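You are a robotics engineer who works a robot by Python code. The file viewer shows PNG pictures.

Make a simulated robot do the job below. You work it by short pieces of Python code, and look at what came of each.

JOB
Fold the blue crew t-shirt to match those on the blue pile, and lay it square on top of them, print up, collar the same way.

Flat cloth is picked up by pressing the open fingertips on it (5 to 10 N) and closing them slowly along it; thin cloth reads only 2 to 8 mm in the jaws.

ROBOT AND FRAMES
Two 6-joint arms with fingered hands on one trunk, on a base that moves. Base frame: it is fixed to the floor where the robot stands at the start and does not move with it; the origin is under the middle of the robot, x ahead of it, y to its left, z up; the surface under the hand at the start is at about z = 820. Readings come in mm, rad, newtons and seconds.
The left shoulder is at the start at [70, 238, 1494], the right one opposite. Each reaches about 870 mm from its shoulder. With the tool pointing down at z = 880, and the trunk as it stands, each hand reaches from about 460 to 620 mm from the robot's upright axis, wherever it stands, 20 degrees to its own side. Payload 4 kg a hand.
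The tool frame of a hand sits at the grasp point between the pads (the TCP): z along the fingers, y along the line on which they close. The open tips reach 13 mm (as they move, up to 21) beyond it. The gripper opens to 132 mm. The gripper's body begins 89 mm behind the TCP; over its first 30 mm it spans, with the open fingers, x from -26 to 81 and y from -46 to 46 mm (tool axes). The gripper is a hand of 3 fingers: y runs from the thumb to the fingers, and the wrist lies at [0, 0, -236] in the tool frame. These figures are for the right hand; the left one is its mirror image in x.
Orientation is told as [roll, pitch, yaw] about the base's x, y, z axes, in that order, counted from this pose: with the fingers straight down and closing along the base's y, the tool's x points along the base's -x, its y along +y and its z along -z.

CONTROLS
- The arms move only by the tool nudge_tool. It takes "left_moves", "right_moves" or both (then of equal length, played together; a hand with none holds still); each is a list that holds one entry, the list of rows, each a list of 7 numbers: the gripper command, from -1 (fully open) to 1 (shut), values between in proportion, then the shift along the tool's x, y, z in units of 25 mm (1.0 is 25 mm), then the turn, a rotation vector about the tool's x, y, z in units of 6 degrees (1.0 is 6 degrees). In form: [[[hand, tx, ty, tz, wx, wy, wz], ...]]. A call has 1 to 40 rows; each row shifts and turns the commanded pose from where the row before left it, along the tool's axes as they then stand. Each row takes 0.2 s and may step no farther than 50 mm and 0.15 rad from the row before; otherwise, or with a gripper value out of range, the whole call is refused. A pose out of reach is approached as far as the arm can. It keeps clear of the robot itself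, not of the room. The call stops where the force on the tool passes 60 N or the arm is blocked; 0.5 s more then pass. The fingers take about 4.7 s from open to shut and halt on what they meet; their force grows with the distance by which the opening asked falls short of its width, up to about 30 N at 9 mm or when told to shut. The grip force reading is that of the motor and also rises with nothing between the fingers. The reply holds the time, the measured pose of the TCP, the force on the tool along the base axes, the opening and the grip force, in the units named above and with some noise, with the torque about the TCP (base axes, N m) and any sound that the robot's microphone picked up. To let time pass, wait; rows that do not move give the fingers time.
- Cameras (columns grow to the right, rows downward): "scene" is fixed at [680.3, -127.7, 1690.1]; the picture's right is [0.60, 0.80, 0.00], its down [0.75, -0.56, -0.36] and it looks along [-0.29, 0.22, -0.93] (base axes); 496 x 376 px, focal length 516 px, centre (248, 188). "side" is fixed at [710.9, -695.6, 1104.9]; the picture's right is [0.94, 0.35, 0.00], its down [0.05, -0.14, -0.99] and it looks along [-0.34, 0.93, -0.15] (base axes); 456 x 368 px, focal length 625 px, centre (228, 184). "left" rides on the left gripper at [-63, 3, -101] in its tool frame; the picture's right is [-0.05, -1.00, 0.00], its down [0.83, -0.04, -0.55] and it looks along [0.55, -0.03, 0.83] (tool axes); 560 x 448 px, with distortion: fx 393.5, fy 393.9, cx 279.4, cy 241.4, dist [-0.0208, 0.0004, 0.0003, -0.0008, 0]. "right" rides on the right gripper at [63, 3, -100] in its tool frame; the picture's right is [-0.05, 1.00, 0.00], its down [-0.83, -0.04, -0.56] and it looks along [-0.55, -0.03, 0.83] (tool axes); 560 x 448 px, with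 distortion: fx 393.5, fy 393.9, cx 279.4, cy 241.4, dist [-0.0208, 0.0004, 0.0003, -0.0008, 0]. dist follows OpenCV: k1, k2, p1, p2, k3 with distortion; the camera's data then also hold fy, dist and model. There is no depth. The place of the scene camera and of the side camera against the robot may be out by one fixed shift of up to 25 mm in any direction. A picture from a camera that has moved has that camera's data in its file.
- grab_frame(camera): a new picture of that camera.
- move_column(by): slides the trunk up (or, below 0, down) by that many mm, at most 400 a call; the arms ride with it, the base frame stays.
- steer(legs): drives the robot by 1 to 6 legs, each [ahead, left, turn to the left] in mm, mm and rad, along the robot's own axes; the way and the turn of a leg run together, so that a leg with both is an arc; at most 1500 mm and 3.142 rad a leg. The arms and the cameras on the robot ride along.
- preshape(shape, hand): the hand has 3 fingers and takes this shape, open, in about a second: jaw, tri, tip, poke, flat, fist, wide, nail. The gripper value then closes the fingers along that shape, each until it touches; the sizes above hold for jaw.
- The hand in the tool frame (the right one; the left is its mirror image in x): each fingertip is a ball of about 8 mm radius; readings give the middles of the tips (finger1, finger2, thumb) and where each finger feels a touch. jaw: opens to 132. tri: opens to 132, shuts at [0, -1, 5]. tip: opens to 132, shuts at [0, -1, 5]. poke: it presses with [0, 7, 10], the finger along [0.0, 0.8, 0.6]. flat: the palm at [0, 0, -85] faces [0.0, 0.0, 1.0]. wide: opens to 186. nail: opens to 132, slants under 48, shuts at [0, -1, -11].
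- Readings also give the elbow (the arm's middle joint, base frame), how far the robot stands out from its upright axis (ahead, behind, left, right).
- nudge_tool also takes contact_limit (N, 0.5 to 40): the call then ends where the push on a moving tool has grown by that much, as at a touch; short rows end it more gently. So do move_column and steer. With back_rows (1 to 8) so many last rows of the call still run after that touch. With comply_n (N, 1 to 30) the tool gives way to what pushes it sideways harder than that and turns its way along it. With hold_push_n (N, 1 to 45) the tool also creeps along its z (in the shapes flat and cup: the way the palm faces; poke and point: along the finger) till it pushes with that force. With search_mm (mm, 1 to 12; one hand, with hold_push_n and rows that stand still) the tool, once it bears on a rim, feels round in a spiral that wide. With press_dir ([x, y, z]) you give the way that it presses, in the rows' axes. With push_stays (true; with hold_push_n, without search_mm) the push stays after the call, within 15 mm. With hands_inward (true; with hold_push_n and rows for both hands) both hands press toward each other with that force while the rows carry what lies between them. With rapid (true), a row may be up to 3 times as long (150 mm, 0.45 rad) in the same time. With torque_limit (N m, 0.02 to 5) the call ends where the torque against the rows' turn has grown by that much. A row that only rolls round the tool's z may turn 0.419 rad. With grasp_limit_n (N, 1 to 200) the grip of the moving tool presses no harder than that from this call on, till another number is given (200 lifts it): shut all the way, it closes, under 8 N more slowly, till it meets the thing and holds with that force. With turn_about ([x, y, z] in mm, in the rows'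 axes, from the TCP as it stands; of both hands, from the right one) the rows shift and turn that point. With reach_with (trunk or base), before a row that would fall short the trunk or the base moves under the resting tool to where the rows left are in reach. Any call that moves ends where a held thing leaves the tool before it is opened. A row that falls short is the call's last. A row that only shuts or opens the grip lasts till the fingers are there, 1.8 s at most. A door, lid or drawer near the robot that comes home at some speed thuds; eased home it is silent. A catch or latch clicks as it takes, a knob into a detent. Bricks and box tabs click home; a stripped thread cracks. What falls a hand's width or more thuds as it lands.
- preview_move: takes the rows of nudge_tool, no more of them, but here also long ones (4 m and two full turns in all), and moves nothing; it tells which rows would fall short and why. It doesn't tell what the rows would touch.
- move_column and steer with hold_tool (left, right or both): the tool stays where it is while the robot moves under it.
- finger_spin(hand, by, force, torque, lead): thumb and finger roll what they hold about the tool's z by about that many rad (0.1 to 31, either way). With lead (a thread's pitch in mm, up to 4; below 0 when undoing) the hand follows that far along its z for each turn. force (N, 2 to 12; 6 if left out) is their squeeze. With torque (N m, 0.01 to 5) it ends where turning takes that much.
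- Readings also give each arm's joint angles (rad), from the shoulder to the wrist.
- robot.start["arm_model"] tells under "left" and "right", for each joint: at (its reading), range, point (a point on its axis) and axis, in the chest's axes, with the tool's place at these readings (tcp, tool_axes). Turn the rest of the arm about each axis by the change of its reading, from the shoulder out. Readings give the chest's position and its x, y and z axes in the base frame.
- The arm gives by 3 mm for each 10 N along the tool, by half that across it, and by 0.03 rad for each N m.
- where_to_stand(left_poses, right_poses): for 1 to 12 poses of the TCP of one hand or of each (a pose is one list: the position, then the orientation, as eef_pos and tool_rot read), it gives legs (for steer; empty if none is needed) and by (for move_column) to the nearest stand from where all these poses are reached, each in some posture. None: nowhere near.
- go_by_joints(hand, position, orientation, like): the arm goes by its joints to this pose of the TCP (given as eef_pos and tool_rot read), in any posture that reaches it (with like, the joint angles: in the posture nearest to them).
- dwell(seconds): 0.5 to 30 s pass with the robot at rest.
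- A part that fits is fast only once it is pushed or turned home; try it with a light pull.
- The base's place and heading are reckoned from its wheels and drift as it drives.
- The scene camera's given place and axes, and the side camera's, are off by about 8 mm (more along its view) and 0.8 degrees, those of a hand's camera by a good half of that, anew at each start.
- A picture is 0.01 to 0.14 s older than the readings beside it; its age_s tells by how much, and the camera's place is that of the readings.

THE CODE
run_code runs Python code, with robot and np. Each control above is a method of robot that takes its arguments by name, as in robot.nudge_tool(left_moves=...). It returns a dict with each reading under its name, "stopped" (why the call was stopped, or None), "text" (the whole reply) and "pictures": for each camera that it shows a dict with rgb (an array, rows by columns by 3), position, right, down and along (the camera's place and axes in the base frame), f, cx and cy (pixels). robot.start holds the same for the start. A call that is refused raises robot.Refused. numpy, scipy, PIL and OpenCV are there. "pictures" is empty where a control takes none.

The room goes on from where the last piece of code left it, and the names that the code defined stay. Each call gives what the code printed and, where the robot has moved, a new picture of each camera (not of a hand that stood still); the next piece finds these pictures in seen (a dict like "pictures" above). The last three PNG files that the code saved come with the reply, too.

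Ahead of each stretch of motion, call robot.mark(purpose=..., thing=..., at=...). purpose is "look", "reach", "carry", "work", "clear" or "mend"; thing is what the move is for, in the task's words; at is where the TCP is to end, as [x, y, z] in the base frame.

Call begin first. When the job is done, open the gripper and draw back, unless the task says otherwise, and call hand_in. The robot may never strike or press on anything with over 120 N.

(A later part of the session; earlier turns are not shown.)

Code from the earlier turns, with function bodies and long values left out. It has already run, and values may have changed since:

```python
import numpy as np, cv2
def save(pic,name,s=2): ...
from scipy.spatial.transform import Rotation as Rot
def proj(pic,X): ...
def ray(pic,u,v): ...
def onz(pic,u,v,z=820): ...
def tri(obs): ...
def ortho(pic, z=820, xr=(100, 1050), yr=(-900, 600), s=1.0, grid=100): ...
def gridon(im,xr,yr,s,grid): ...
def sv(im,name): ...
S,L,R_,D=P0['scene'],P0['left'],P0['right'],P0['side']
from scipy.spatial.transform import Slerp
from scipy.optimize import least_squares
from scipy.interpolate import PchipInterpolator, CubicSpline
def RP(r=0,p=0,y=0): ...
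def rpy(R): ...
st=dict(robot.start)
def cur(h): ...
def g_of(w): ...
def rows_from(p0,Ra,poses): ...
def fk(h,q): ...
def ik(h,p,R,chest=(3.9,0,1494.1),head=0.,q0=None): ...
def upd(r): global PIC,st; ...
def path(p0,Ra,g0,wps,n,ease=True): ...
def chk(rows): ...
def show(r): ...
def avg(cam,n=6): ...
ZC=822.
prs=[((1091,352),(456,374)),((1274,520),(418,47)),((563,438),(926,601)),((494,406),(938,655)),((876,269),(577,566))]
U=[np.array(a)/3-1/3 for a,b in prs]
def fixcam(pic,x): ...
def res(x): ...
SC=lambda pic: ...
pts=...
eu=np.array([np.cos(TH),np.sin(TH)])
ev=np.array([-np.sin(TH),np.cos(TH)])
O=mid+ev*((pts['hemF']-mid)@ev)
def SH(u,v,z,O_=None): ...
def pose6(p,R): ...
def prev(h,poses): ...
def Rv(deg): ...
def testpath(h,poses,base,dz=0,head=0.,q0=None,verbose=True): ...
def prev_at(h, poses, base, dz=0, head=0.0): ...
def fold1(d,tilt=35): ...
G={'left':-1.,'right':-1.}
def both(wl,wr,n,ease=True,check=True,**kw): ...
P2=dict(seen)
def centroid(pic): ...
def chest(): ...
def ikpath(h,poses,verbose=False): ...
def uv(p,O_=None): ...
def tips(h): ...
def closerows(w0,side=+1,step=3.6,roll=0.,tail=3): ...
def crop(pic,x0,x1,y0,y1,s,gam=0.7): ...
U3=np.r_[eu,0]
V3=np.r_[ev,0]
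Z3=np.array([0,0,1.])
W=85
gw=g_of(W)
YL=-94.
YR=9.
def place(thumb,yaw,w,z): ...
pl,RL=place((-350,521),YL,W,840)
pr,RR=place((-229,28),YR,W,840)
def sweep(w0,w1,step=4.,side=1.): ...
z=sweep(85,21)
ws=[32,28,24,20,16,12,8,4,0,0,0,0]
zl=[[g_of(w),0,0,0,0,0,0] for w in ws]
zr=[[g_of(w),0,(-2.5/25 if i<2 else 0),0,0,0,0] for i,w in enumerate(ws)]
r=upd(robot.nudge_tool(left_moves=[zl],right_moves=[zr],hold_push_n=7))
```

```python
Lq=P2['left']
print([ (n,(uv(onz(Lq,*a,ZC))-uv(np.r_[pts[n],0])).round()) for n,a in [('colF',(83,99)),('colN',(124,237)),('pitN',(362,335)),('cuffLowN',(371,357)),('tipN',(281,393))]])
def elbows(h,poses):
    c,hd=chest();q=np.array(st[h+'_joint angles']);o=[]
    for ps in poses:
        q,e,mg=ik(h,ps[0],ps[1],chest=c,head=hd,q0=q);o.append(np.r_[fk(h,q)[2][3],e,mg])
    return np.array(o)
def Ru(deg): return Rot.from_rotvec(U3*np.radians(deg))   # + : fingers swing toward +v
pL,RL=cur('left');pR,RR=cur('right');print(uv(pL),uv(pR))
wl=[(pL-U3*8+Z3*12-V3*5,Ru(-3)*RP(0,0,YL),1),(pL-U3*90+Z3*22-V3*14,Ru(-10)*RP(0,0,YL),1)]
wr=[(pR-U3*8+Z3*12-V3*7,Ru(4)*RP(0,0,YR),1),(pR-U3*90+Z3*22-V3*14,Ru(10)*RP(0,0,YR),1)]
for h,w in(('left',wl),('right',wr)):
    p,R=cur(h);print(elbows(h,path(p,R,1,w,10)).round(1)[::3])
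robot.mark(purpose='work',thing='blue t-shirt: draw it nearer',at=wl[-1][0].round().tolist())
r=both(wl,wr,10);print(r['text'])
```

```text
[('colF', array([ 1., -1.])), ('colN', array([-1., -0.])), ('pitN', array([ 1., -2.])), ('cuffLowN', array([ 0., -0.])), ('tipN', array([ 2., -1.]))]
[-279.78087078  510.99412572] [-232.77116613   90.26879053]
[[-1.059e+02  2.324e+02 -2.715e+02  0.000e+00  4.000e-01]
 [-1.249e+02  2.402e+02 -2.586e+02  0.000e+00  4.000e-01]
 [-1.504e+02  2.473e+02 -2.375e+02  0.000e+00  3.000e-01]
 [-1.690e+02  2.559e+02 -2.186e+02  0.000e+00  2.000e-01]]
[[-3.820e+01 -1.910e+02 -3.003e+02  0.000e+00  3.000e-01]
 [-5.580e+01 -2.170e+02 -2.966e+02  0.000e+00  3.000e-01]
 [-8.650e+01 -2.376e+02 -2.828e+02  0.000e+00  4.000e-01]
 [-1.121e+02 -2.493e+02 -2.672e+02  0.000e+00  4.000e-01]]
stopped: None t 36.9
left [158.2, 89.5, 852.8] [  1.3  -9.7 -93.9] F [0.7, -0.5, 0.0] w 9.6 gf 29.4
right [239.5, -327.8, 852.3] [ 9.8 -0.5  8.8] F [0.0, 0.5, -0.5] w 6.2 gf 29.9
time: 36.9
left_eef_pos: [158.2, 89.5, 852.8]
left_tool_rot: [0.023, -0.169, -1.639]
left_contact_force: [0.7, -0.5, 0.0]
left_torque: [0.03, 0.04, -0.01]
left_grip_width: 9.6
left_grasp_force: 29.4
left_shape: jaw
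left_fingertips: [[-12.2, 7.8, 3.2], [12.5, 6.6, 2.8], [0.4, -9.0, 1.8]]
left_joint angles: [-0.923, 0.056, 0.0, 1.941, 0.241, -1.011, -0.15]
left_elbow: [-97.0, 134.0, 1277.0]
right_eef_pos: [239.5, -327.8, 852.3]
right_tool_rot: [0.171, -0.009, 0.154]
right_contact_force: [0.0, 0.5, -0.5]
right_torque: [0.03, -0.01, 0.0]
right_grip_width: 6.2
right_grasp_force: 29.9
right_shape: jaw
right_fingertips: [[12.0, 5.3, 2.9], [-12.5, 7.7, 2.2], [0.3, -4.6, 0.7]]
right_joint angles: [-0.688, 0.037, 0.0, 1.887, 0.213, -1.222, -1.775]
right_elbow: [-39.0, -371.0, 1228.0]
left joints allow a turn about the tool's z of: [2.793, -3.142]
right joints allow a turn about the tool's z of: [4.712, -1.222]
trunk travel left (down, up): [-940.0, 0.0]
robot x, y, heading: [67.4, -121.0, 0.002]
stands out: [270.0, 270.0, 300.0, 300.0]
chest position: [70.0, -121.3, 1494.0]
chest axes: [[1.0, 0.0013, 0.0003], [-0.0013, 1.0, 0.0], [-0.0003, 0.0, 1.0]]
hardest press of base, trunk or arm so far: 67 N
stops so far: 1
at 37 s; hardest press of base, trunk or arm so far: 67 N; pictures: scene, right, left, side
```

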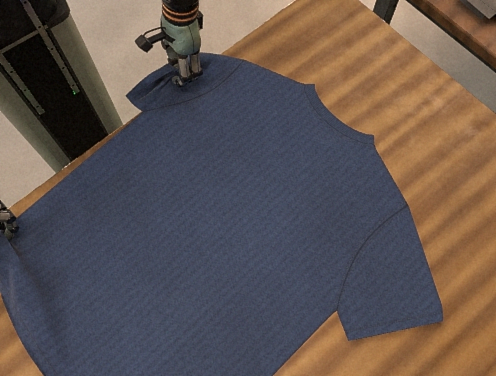

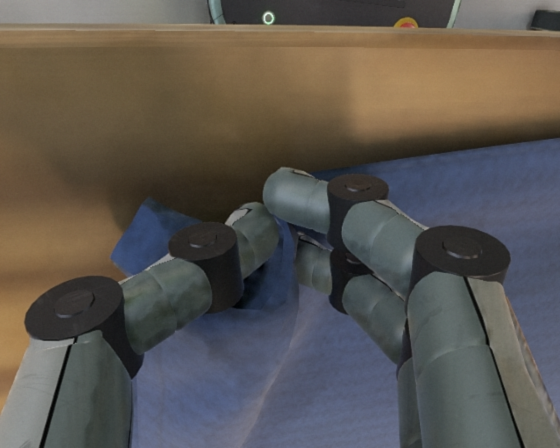

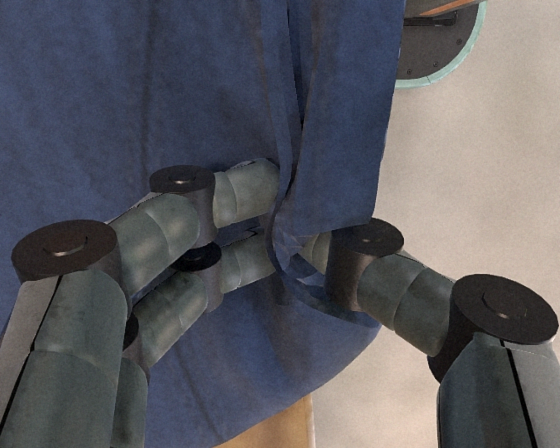

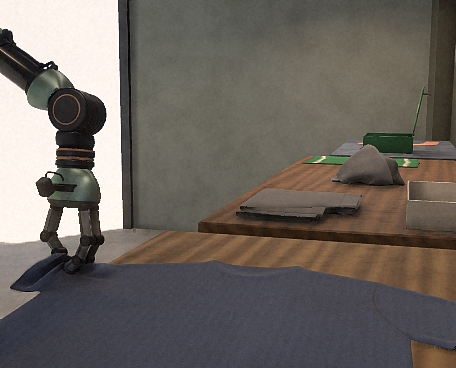

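```python
W0=[w for w in [onz(L,b[0]/2-.25,b[1]/2-.25,ZC) for a,b in prs]]
ZC=824.
def res(x):
    c=fixcam(S,x);r=[(onz(c,*u,ZC)-(w-8*U3+1.5*V3))[:2] for u,w in zip(U,W0)]
    r.append([uv(onz(c,u/3-1/3,v/3-1/3,ZC))[1]-1.5 for u,v in [(0,913),(150,1127)]])
    r.append([uv(onz(c,0,876/3-1/3,ZC))[0]+254])
    r.append(x[:3]/15);r.append(x[3:]/0.014)
    return np.concatenate(r)
s=least_squares(res,np.zeros(6));XS=s.x;print(XS.round(3),s.fun.round(1))
def orthoUV(pic,z=824,ur=(-420,400),vr=(-150,800),s=1.5,grid=50):
    us=np.arange(ur[1],ur[0],-1/s);vs=np.arange(vr[1],vr[0],-1/s);V,U_=np.meshgrid(vs,us)
    X=np.stack([O[0]+U_*eu[0]+V*ev[0],O[1]+U_*eu[1]+V*ev[1],np.full_like(U_,z)],-1);p=proj(pic,X)
    u=p[...,0].astype(np.float32);v=p[...,1].astype(np.float32)
    d=X-pic['position'];u[(d@pic['along'])/np.linalg.norm(d,axis=-1)<0.55]=-100
    im=cv2.remap((255*(pic['rgb']/255.)**0.8).astype(np.uint8),u,v,cv2.INTER_CUBIC)
    return gridon(im,ur,vr,s,grid) if grid else im
P6={k:avg(k,5) for k in('scene','side')}
sv(orthoUV(SC(P6['scene'])),'a.png')
c=SC(P6['scene'])
for n,a in [('colN',(314,84.5)),('colF',(373.5,135.5)),('shF',(410,206)),('pitF',(337,310)),('tipF',(443,322)),('lowF',(347,340)),('edgeF',(273,375)),('hem',(45,375))]:print(n,uv(onz(c,*a,ZC)).round(1))
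```

```text
[-2.930e-01 -5.703e+00  2.815e+00 -9.000e-03 -4.000e-03  1.000e-03] [ 0.3 -0.3 -0.  -0.1 -2.5 -1.   1.9  0.7  0.1  0.7 -0.5  0.5  0.2 -0.
 -0.4  0.2 -0.6 -0.3  0.1]
colN [-197.9  685.5]
colF [-44.6 692.7]
shF [ 94.9 640.9]
pitF [139.  416.1]
tipF [266.7 533. ]
lowF [183.6 394.7]
edgeF [144.4 268.9]
hem [-93.1  -3.4]
at 37 s; hardest press of base, trunk or arm so far: 67 N; pictures: a.png
```

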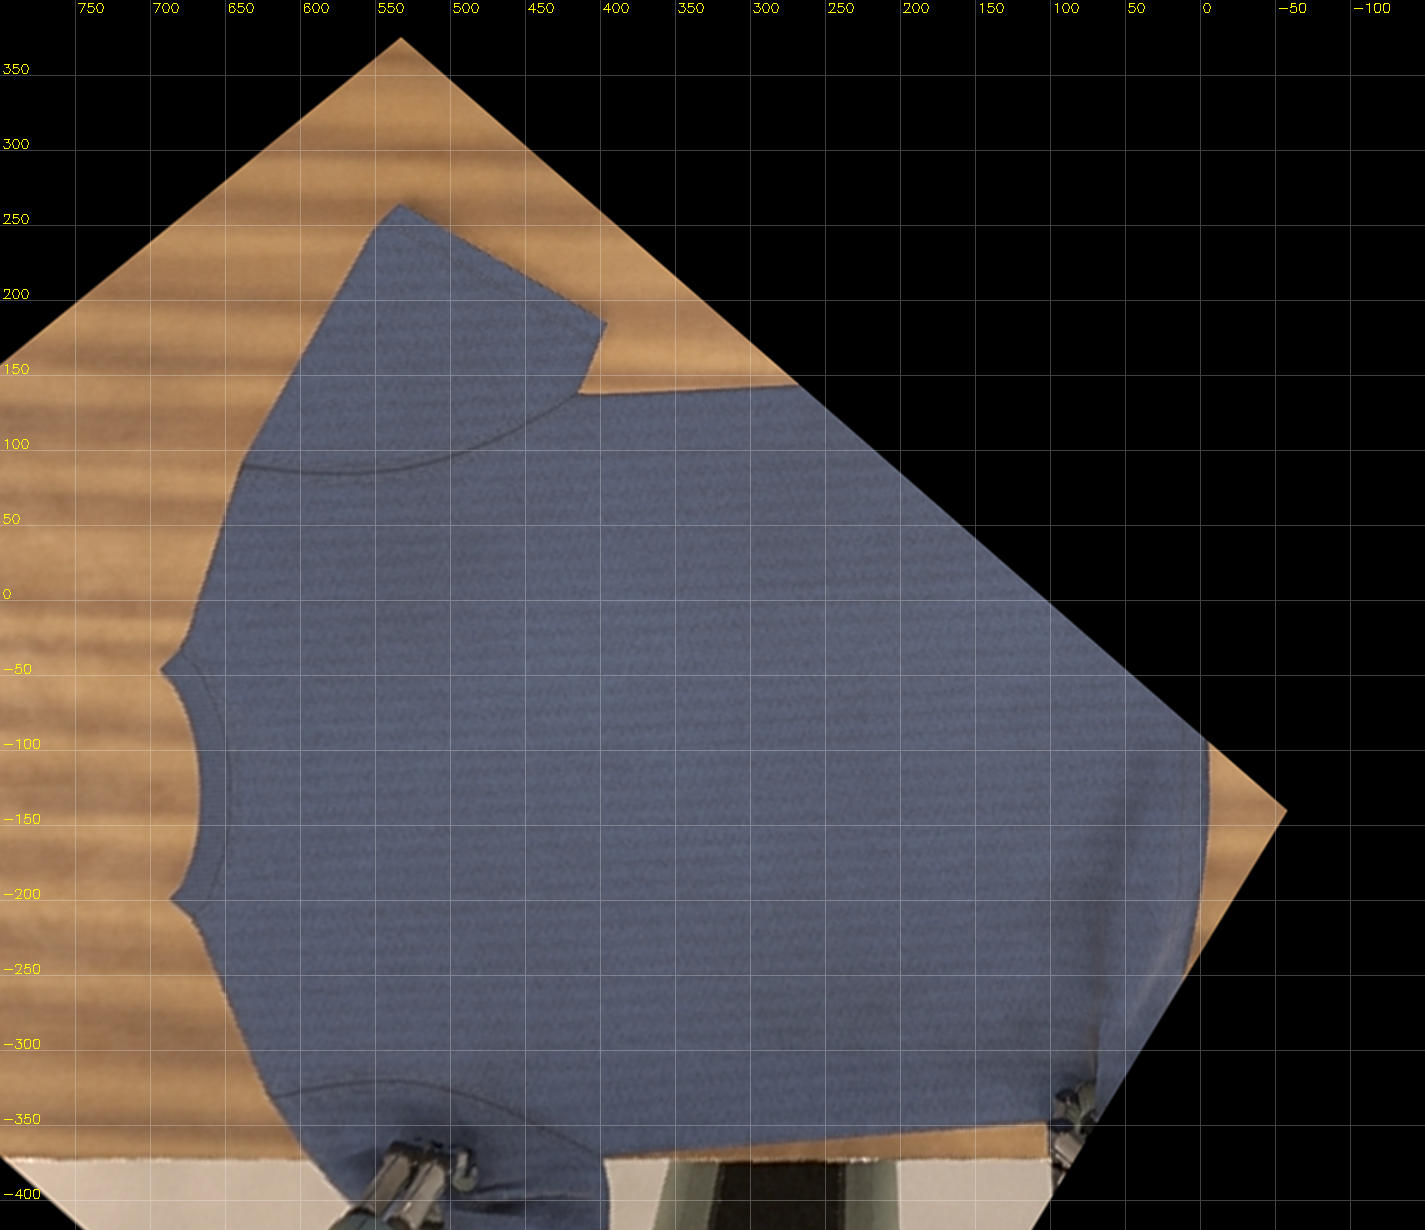

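```python
uc=lambda v:-121.3+(689-v)*0.040
pL,RL=cur('left');pR,RR=cur('right');print(uv(pL),uv(pR))
vL,vR=uv(pL)[1],uv(pR)[1]
wl=[];wr=[]
for a,t,k,out in((45,0,.98,9),(80,3,.95,7),(115,14,.93,5),(145,26,.92,3),(163,33,.90,2)):
    a_=np.radians(a);f=a/163
    wl.append((SH(uc(vL)-135-124*k*np.cos(a_),vL+9*f,827+124*k*np.sin(a_)),Rv(t)*Ru(-out)*RP(0,0,YL+4*f),1))
    wr.append((SH(uc(vR)-135-95*k*np.cos(a_),vR+5*f,827+95*k*np.sin(a_)),Rv(t*1.08)*Ru(out+2)*RP(0,0,YR),1))
for h,w in(('left',wl),('right',wr)):
    p,R=cur(h);print(elbows(h,path(p,R,1,w,18)).round(2)[1::2].tolist());print(uv(w[-1][0]),w[-1][0])
robot.mark(purpose='work',thing='blue t-shirt: fold the near side in',at=wl[-1][0].round().tolist())
r=both(wl,wr,18)
```

```text
[-370.78445559  497.147915  ] [-323.2133439    74.67191647]
[[-172.31, 258.45, -214.8, 0.0, 0.22], [-171.51, 263.3, -215.16, 0.0, 0.22], [-157.94, 267.28, -228.75, 0.0, 0.28], [-123.24, 268.08, -258.04, 0.0, 0.31], [-61.04, 264.77, -293.97, 0.0, 0.3], [6.19, 260.16, -314.95, 0.0, 0.16], [69.38, 254.72, -320.91, 0.0, 0.11], [117.21, 251.36, -317.0, 0.0, 0.13], [153.53, 249.39, -309.05, 0.0, 0.18]]
[-141.90230583  506.147915  ] [385.62310222 116.82711211 859.62868225]
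[[-111.13, -251.23, -267.79, 0.0, 0.44], [-105.87, -253.34, -271.08, 0.0, 0.45], [-85.32, -244.84, -283.38, 0.0, 0.42], [-47.81, -231.53, -300.42, 0.0, 0.38], [18.59, -219.77, -317.28, 0.0, 0.24], [76.95, -214.39, -320.28, 0.0, 0.16], [127.6, -212.78, -314.39, 0.0, 0.16], [170.71, -212.71, -302.81, 0.0, 0.19], [208.93, -213.17, -286.84, 0.0, 0.26]]
[-149.96282002   79.67191647] [ 411.79146826 -308.92159995  851.99778075]
stopped: None t 41.7
left [385.5, 116.2, 859.9] [-32.8  -4.2 -88.2] F [0.2, -0.4, 0.4] w 9.1 gf 30.3
right [412.4, -308.2, 852.2] [ 7.2 35.2 10.1] F [0.3, 1.4, 0.4] w 6.0 gf 30.1
at 42 s; hardest press of base, trunk or arm so far: 67 N; pictures: scene, right, left, side
```

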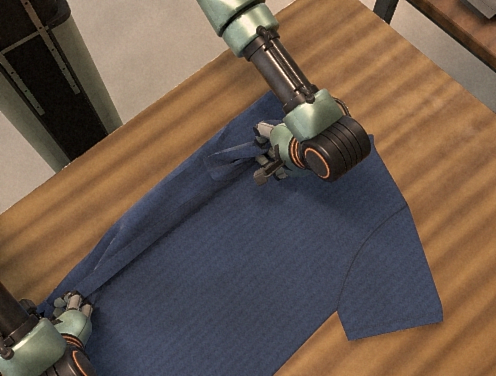

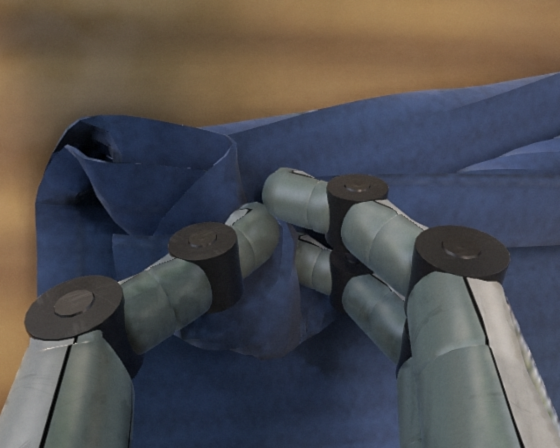

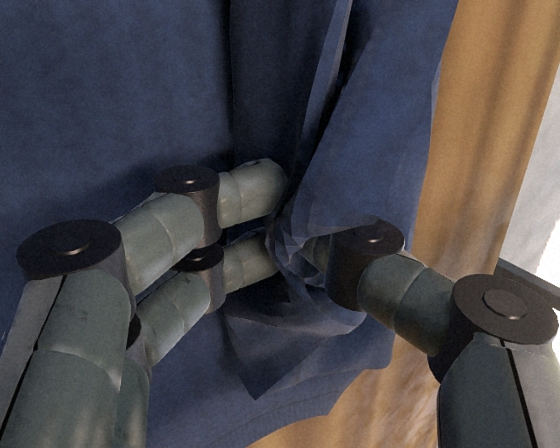

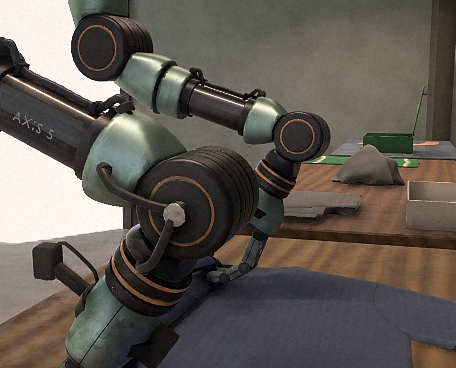

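```python
P7={k:avg(k,5) for k in('scene','left','right')}
sv(orthoUV(SC(P7['scene']),z=832,ur=(-380,50),vr=(-60,740),s=2),'a.png')
def gsave(pic,name,s=2,gam=0.65): sv(crop(pic,0,10000,0,10000,s,gam),name)
gsave(P7['left'],'b.png');gsave(P7['right'],'c.png')
```

```text
at 42 s; hardest press of base, trunk or arm so far: 67 N; pictures: a.png, b.png, c.png
```

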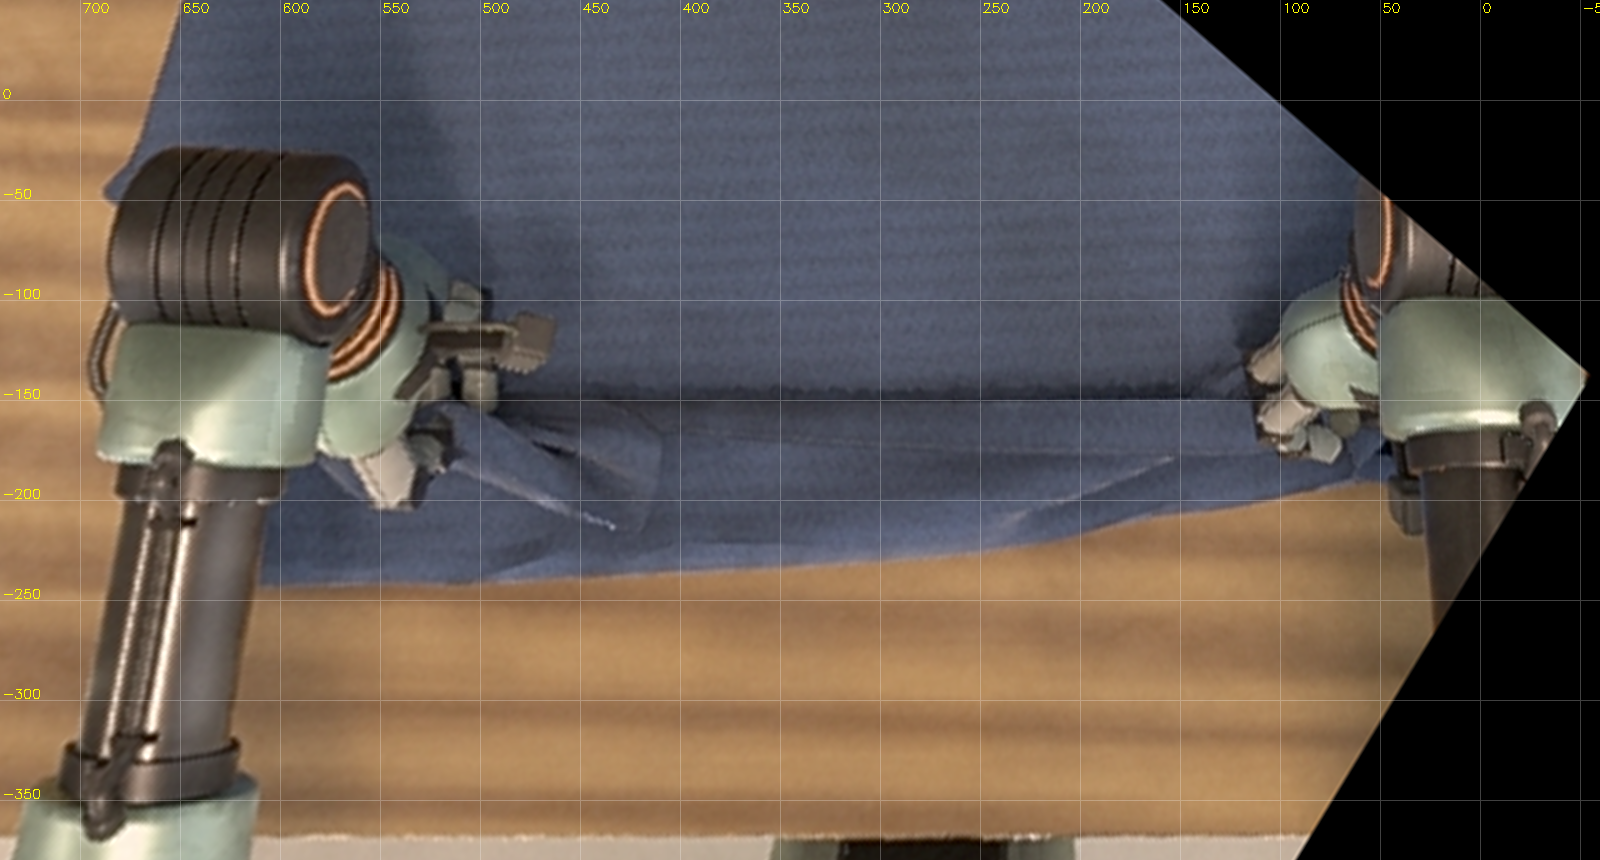

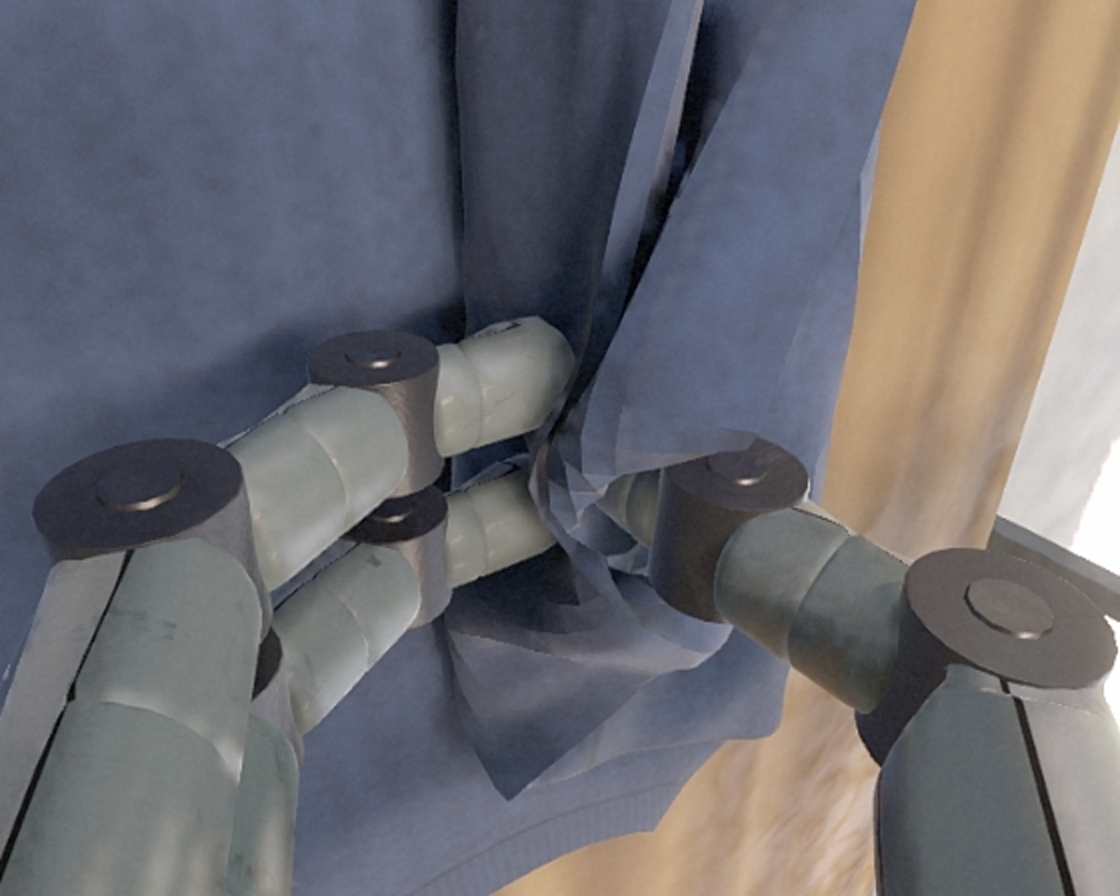

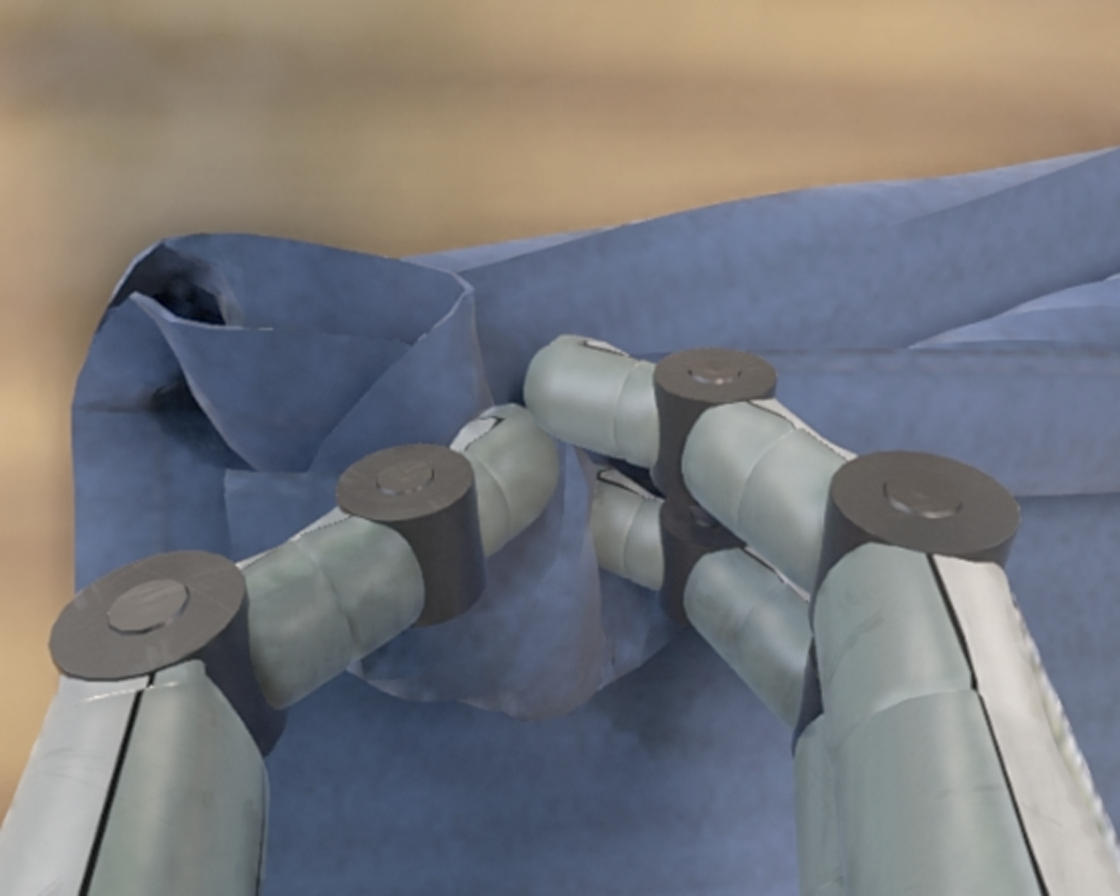

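```python
pL,RL=cur('left');pR,RR=cur('right')
wl=[(pL-U3*8+Z3*2,RL,1)];wr=[(pR-U3*38+Z3*16,Rv(9)*RR,1)]
p,R=cur('right');print(elbows('right',path(p,R,1,wr,5)).round(2).tolist())
robot.mark(purpose='work',thing='blue t-shirt: straighten the near crease',at=wr[-1][0].round().tolist())
r=both(wl,wr,6)
P7={k:avg(k,3) for k in('scene','right')}
sv(orthoUV(SC(P7['scene']),z=832,ur=(-380,50),vr=(-60,740),s=2),'a.png');gsave(P7['right'],'c.png')
```

```text
[[202.49, -212.93, -289.93, 0.0, 0.23], [201.0, -213.0, -290.64, 0.0, 0.2], [199.24, -213.09, -291.45, 0.0, 0.16], [197.62, -213.19, -292.19, 0.0, 0.13], [196.51, -213.26, -292.69, 0.0, 0.11]]
stopped: None t 43.7
left [377.3, 115.6, 862.1] [-32.8  -4.2 -88.2] F [0.4, -0.6, 0.2] w 9.1 gf 29.8
right [373.6, -311.2, 868.6] [ 8.4 44.4 10.8] F [0.9, 1.5, -0.2] w 6.0 gf 29.5
at 44 s; hardest press of base, trunk or arm so far: 67 N; pictures: scene, right, left, side, a.png, c.png
```

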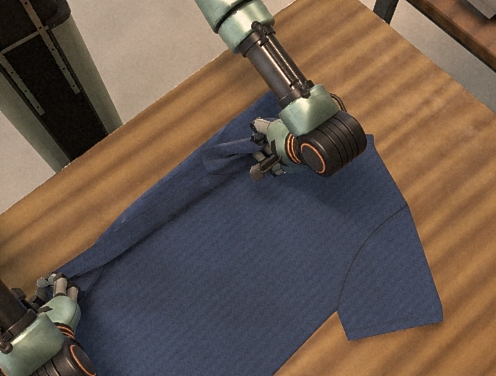

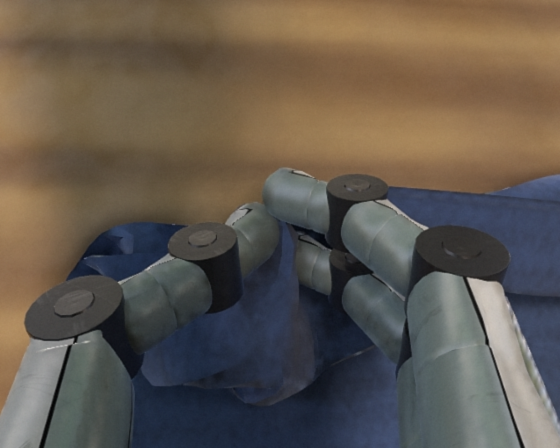

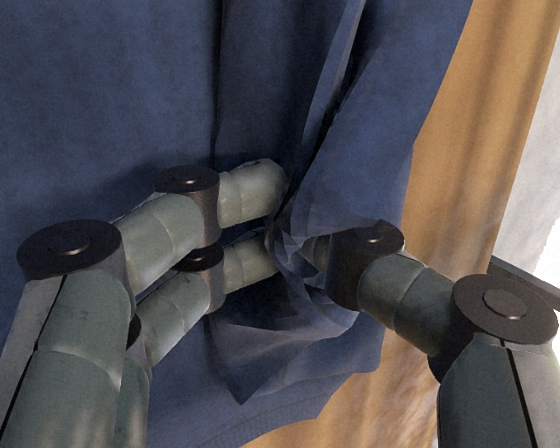

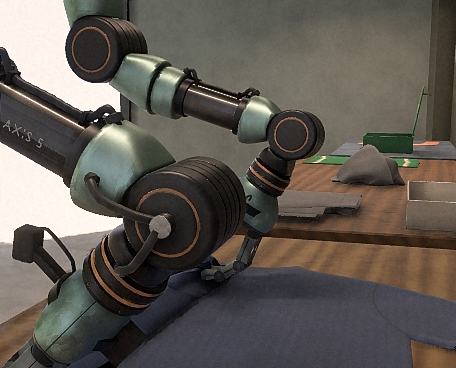

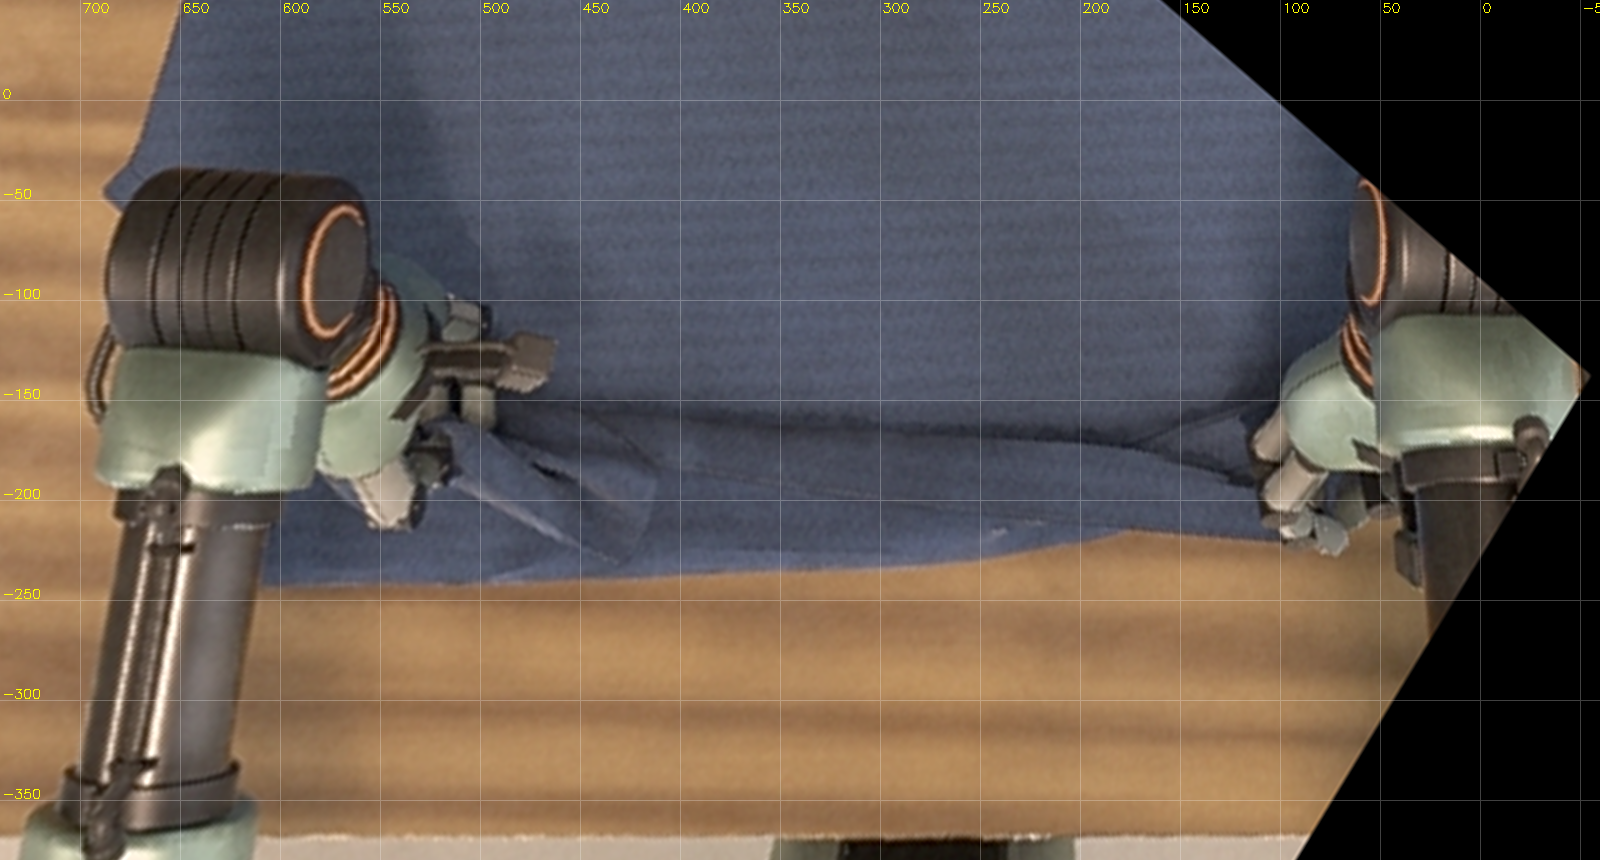

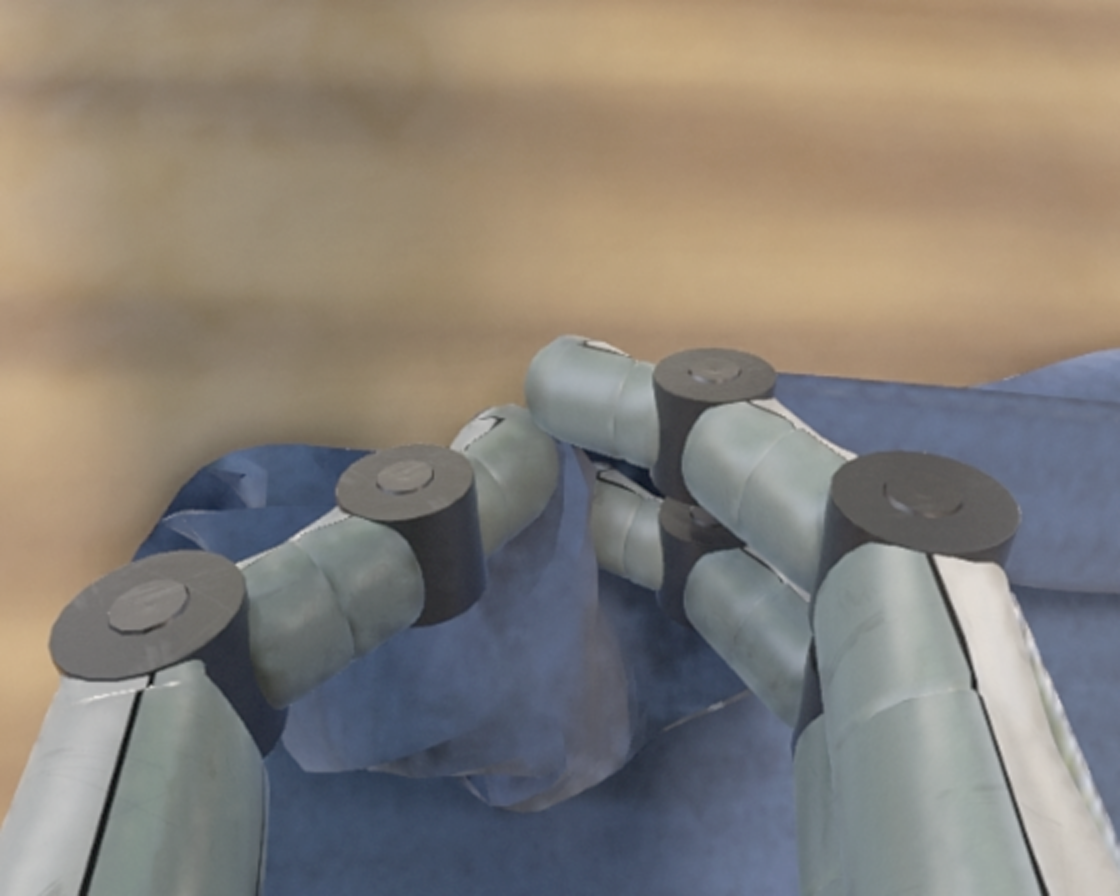

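```python
pL,RL=cur('left');pR,RR=cur('right')
def timed(h,keys):
    """keys: list of (row index, pos, R, grip); smooth through them in time"""
    p,R=cur(h);T=np.array([0]+[k[0] for k in keys],float)
    f=PchipInterpolator(T,np.array([p]+[k[1] for k in keys],float));sl=Slerp(T,Rot.concatenate([R]+[k[2] for k in keys]));g=[G[h]]+[k[3] for k in keys]
    return [(f(t),sl(t),float(np.interp(t,T,g))) for t in range(1,int(T[-1])+1)]
def run(kl,kr,dry=False,**kw):
    a={}
    for h,k in(('left',kl),('right',kr)):
        if k is None: continue
        ps=timed(h,k);p,R=cur(h);rows=rows_from(p,R,ps);a[h+'_moves']=[rows];c=chk(rows)
        e=elbows(h,ps);sg=1 if h=='left' else -1
        near=e[e[:,0]<130]
        print(h,'step',c,'ik err',e[:,3].max().round(1),'margin',e[:,4].min().round(2),'min elbow |y|',(sg*e[:,1]).min().round(),'beside body',(sg*near[:,1]).min().round() if len(near) else None,'elbow z',(e[:,2].min()+st['chest position'][2]).round())
        assert c[0]<50 and c[1]<0.15,(h,c)
        if not dry: assert len(near)==0 or (sg*near[:,1]).min()>203
    t=robot.preview_move(**a)['text']
    if 'fall short' in t:
        print(t)
        if not dry: raise RuntimeError('short')
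    if dry:return
    r=upd(robot.nudge_tool(**a,**kw))
    for h,k in(('left',kl),('right',kr)):
        if k is not None:G[h]=k[-1][3]
    show(r)
    for l in r['text'].split('\n'):
        if 'leant' in l or 'touch' in l or 'sound' in l or 'heard' in l:print(l)
    return r
kl=[(3,pL+U3*4,RL,1),(9,pL+U3*16+Z3*8,RL,g_of(32)),(15,pL+U3*70+Z3*55,Rv(12)*Ru(-3)*RP(0,0,-90),g_of(62))]
kr=[(3,pR+U3*28-Z3*10,Rv(-6)*RR,1),(9,pR+U3*45-Z3*8-V3*14,Rv(-10)*RR,g_of(32)),(15,pR+U3*95+Z3*45-V3*20,Rv(12)*Ru(3)*RP(0,0,6),g_of(62))]
robot.mark(purpose='clear',thing='blue t-shirt: let go of the near side',at=kl[-1][1].round().tolist())
r=run(kl,kr)
```

```text
left step (np.float64(16.4), np.float64(0.061)) ik err 0.0 margin 0.15 min elbow |y| 249.0 beside body 251.0 elbow z 1176.0
right step (np.float64(16.8), np.float64(0.067)) ik err 0.0 margin 0.15 min elbow |y| 213.0 beside body None elbow z 1180.0
stopped: None t 47.4
left [447.2, 121.0, 917.9] [-11.5  -3.8 -89.5] F [0.1, 0.1, 0.0] w 61.2 gf 0.0
right [470.0, -323.8, 913.8] [ 3.2 11.8  6.2] F [0.1, 0.0, -0.3] w 61.2 gf 0.0
at 47 s; hardest press of base, trunk or arm so far: 67 N; pictures: scene, right, left, side
```

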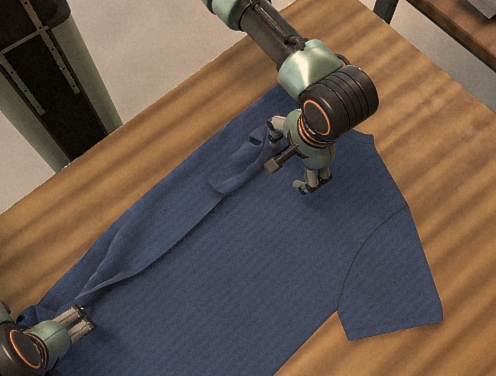

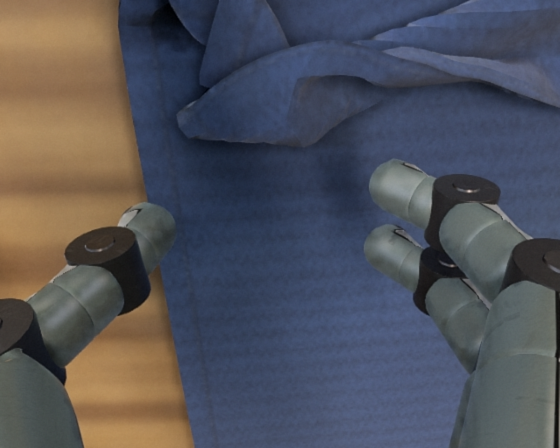

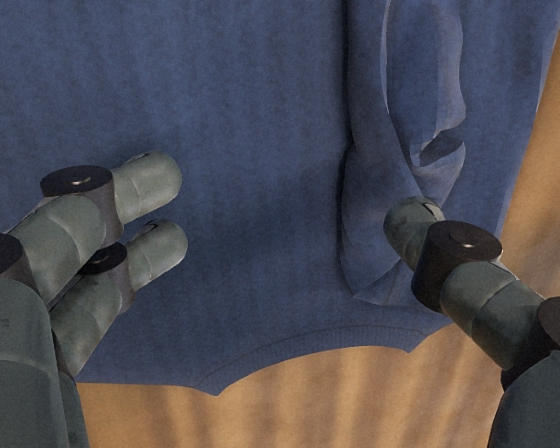

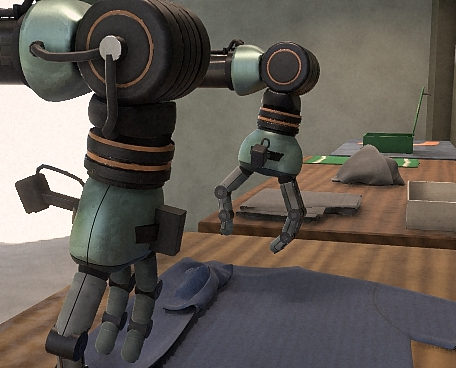

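```python
P8={k:avg(k,5) for k in('scene','left','right','side')}
sv(orthoUV(SC(P8['scene']),z=832,ur=(-330,0),vr=(-60,740),s=2),'a.png')
a=crop(P8['left'],280,560,0,370,2.6,.6);b=crop(P8['side'],130,290,245,368,7,.6)
h=max(a.shape[0],b.shape[0]);pad=lambda i:np.pad(i,((0,h-i.shape[0]),(0,0),(0,0)))
sv(np.hstack([pad(a),pad(b)]),'b.png');sv(crop(P8['right'],90,560,0,220,3.4,.6),'c.png')
```

```text
at 47 s; hardest press of base, trunk or arm so far: 67 N; pictures: a.png, b.png, c.png
```

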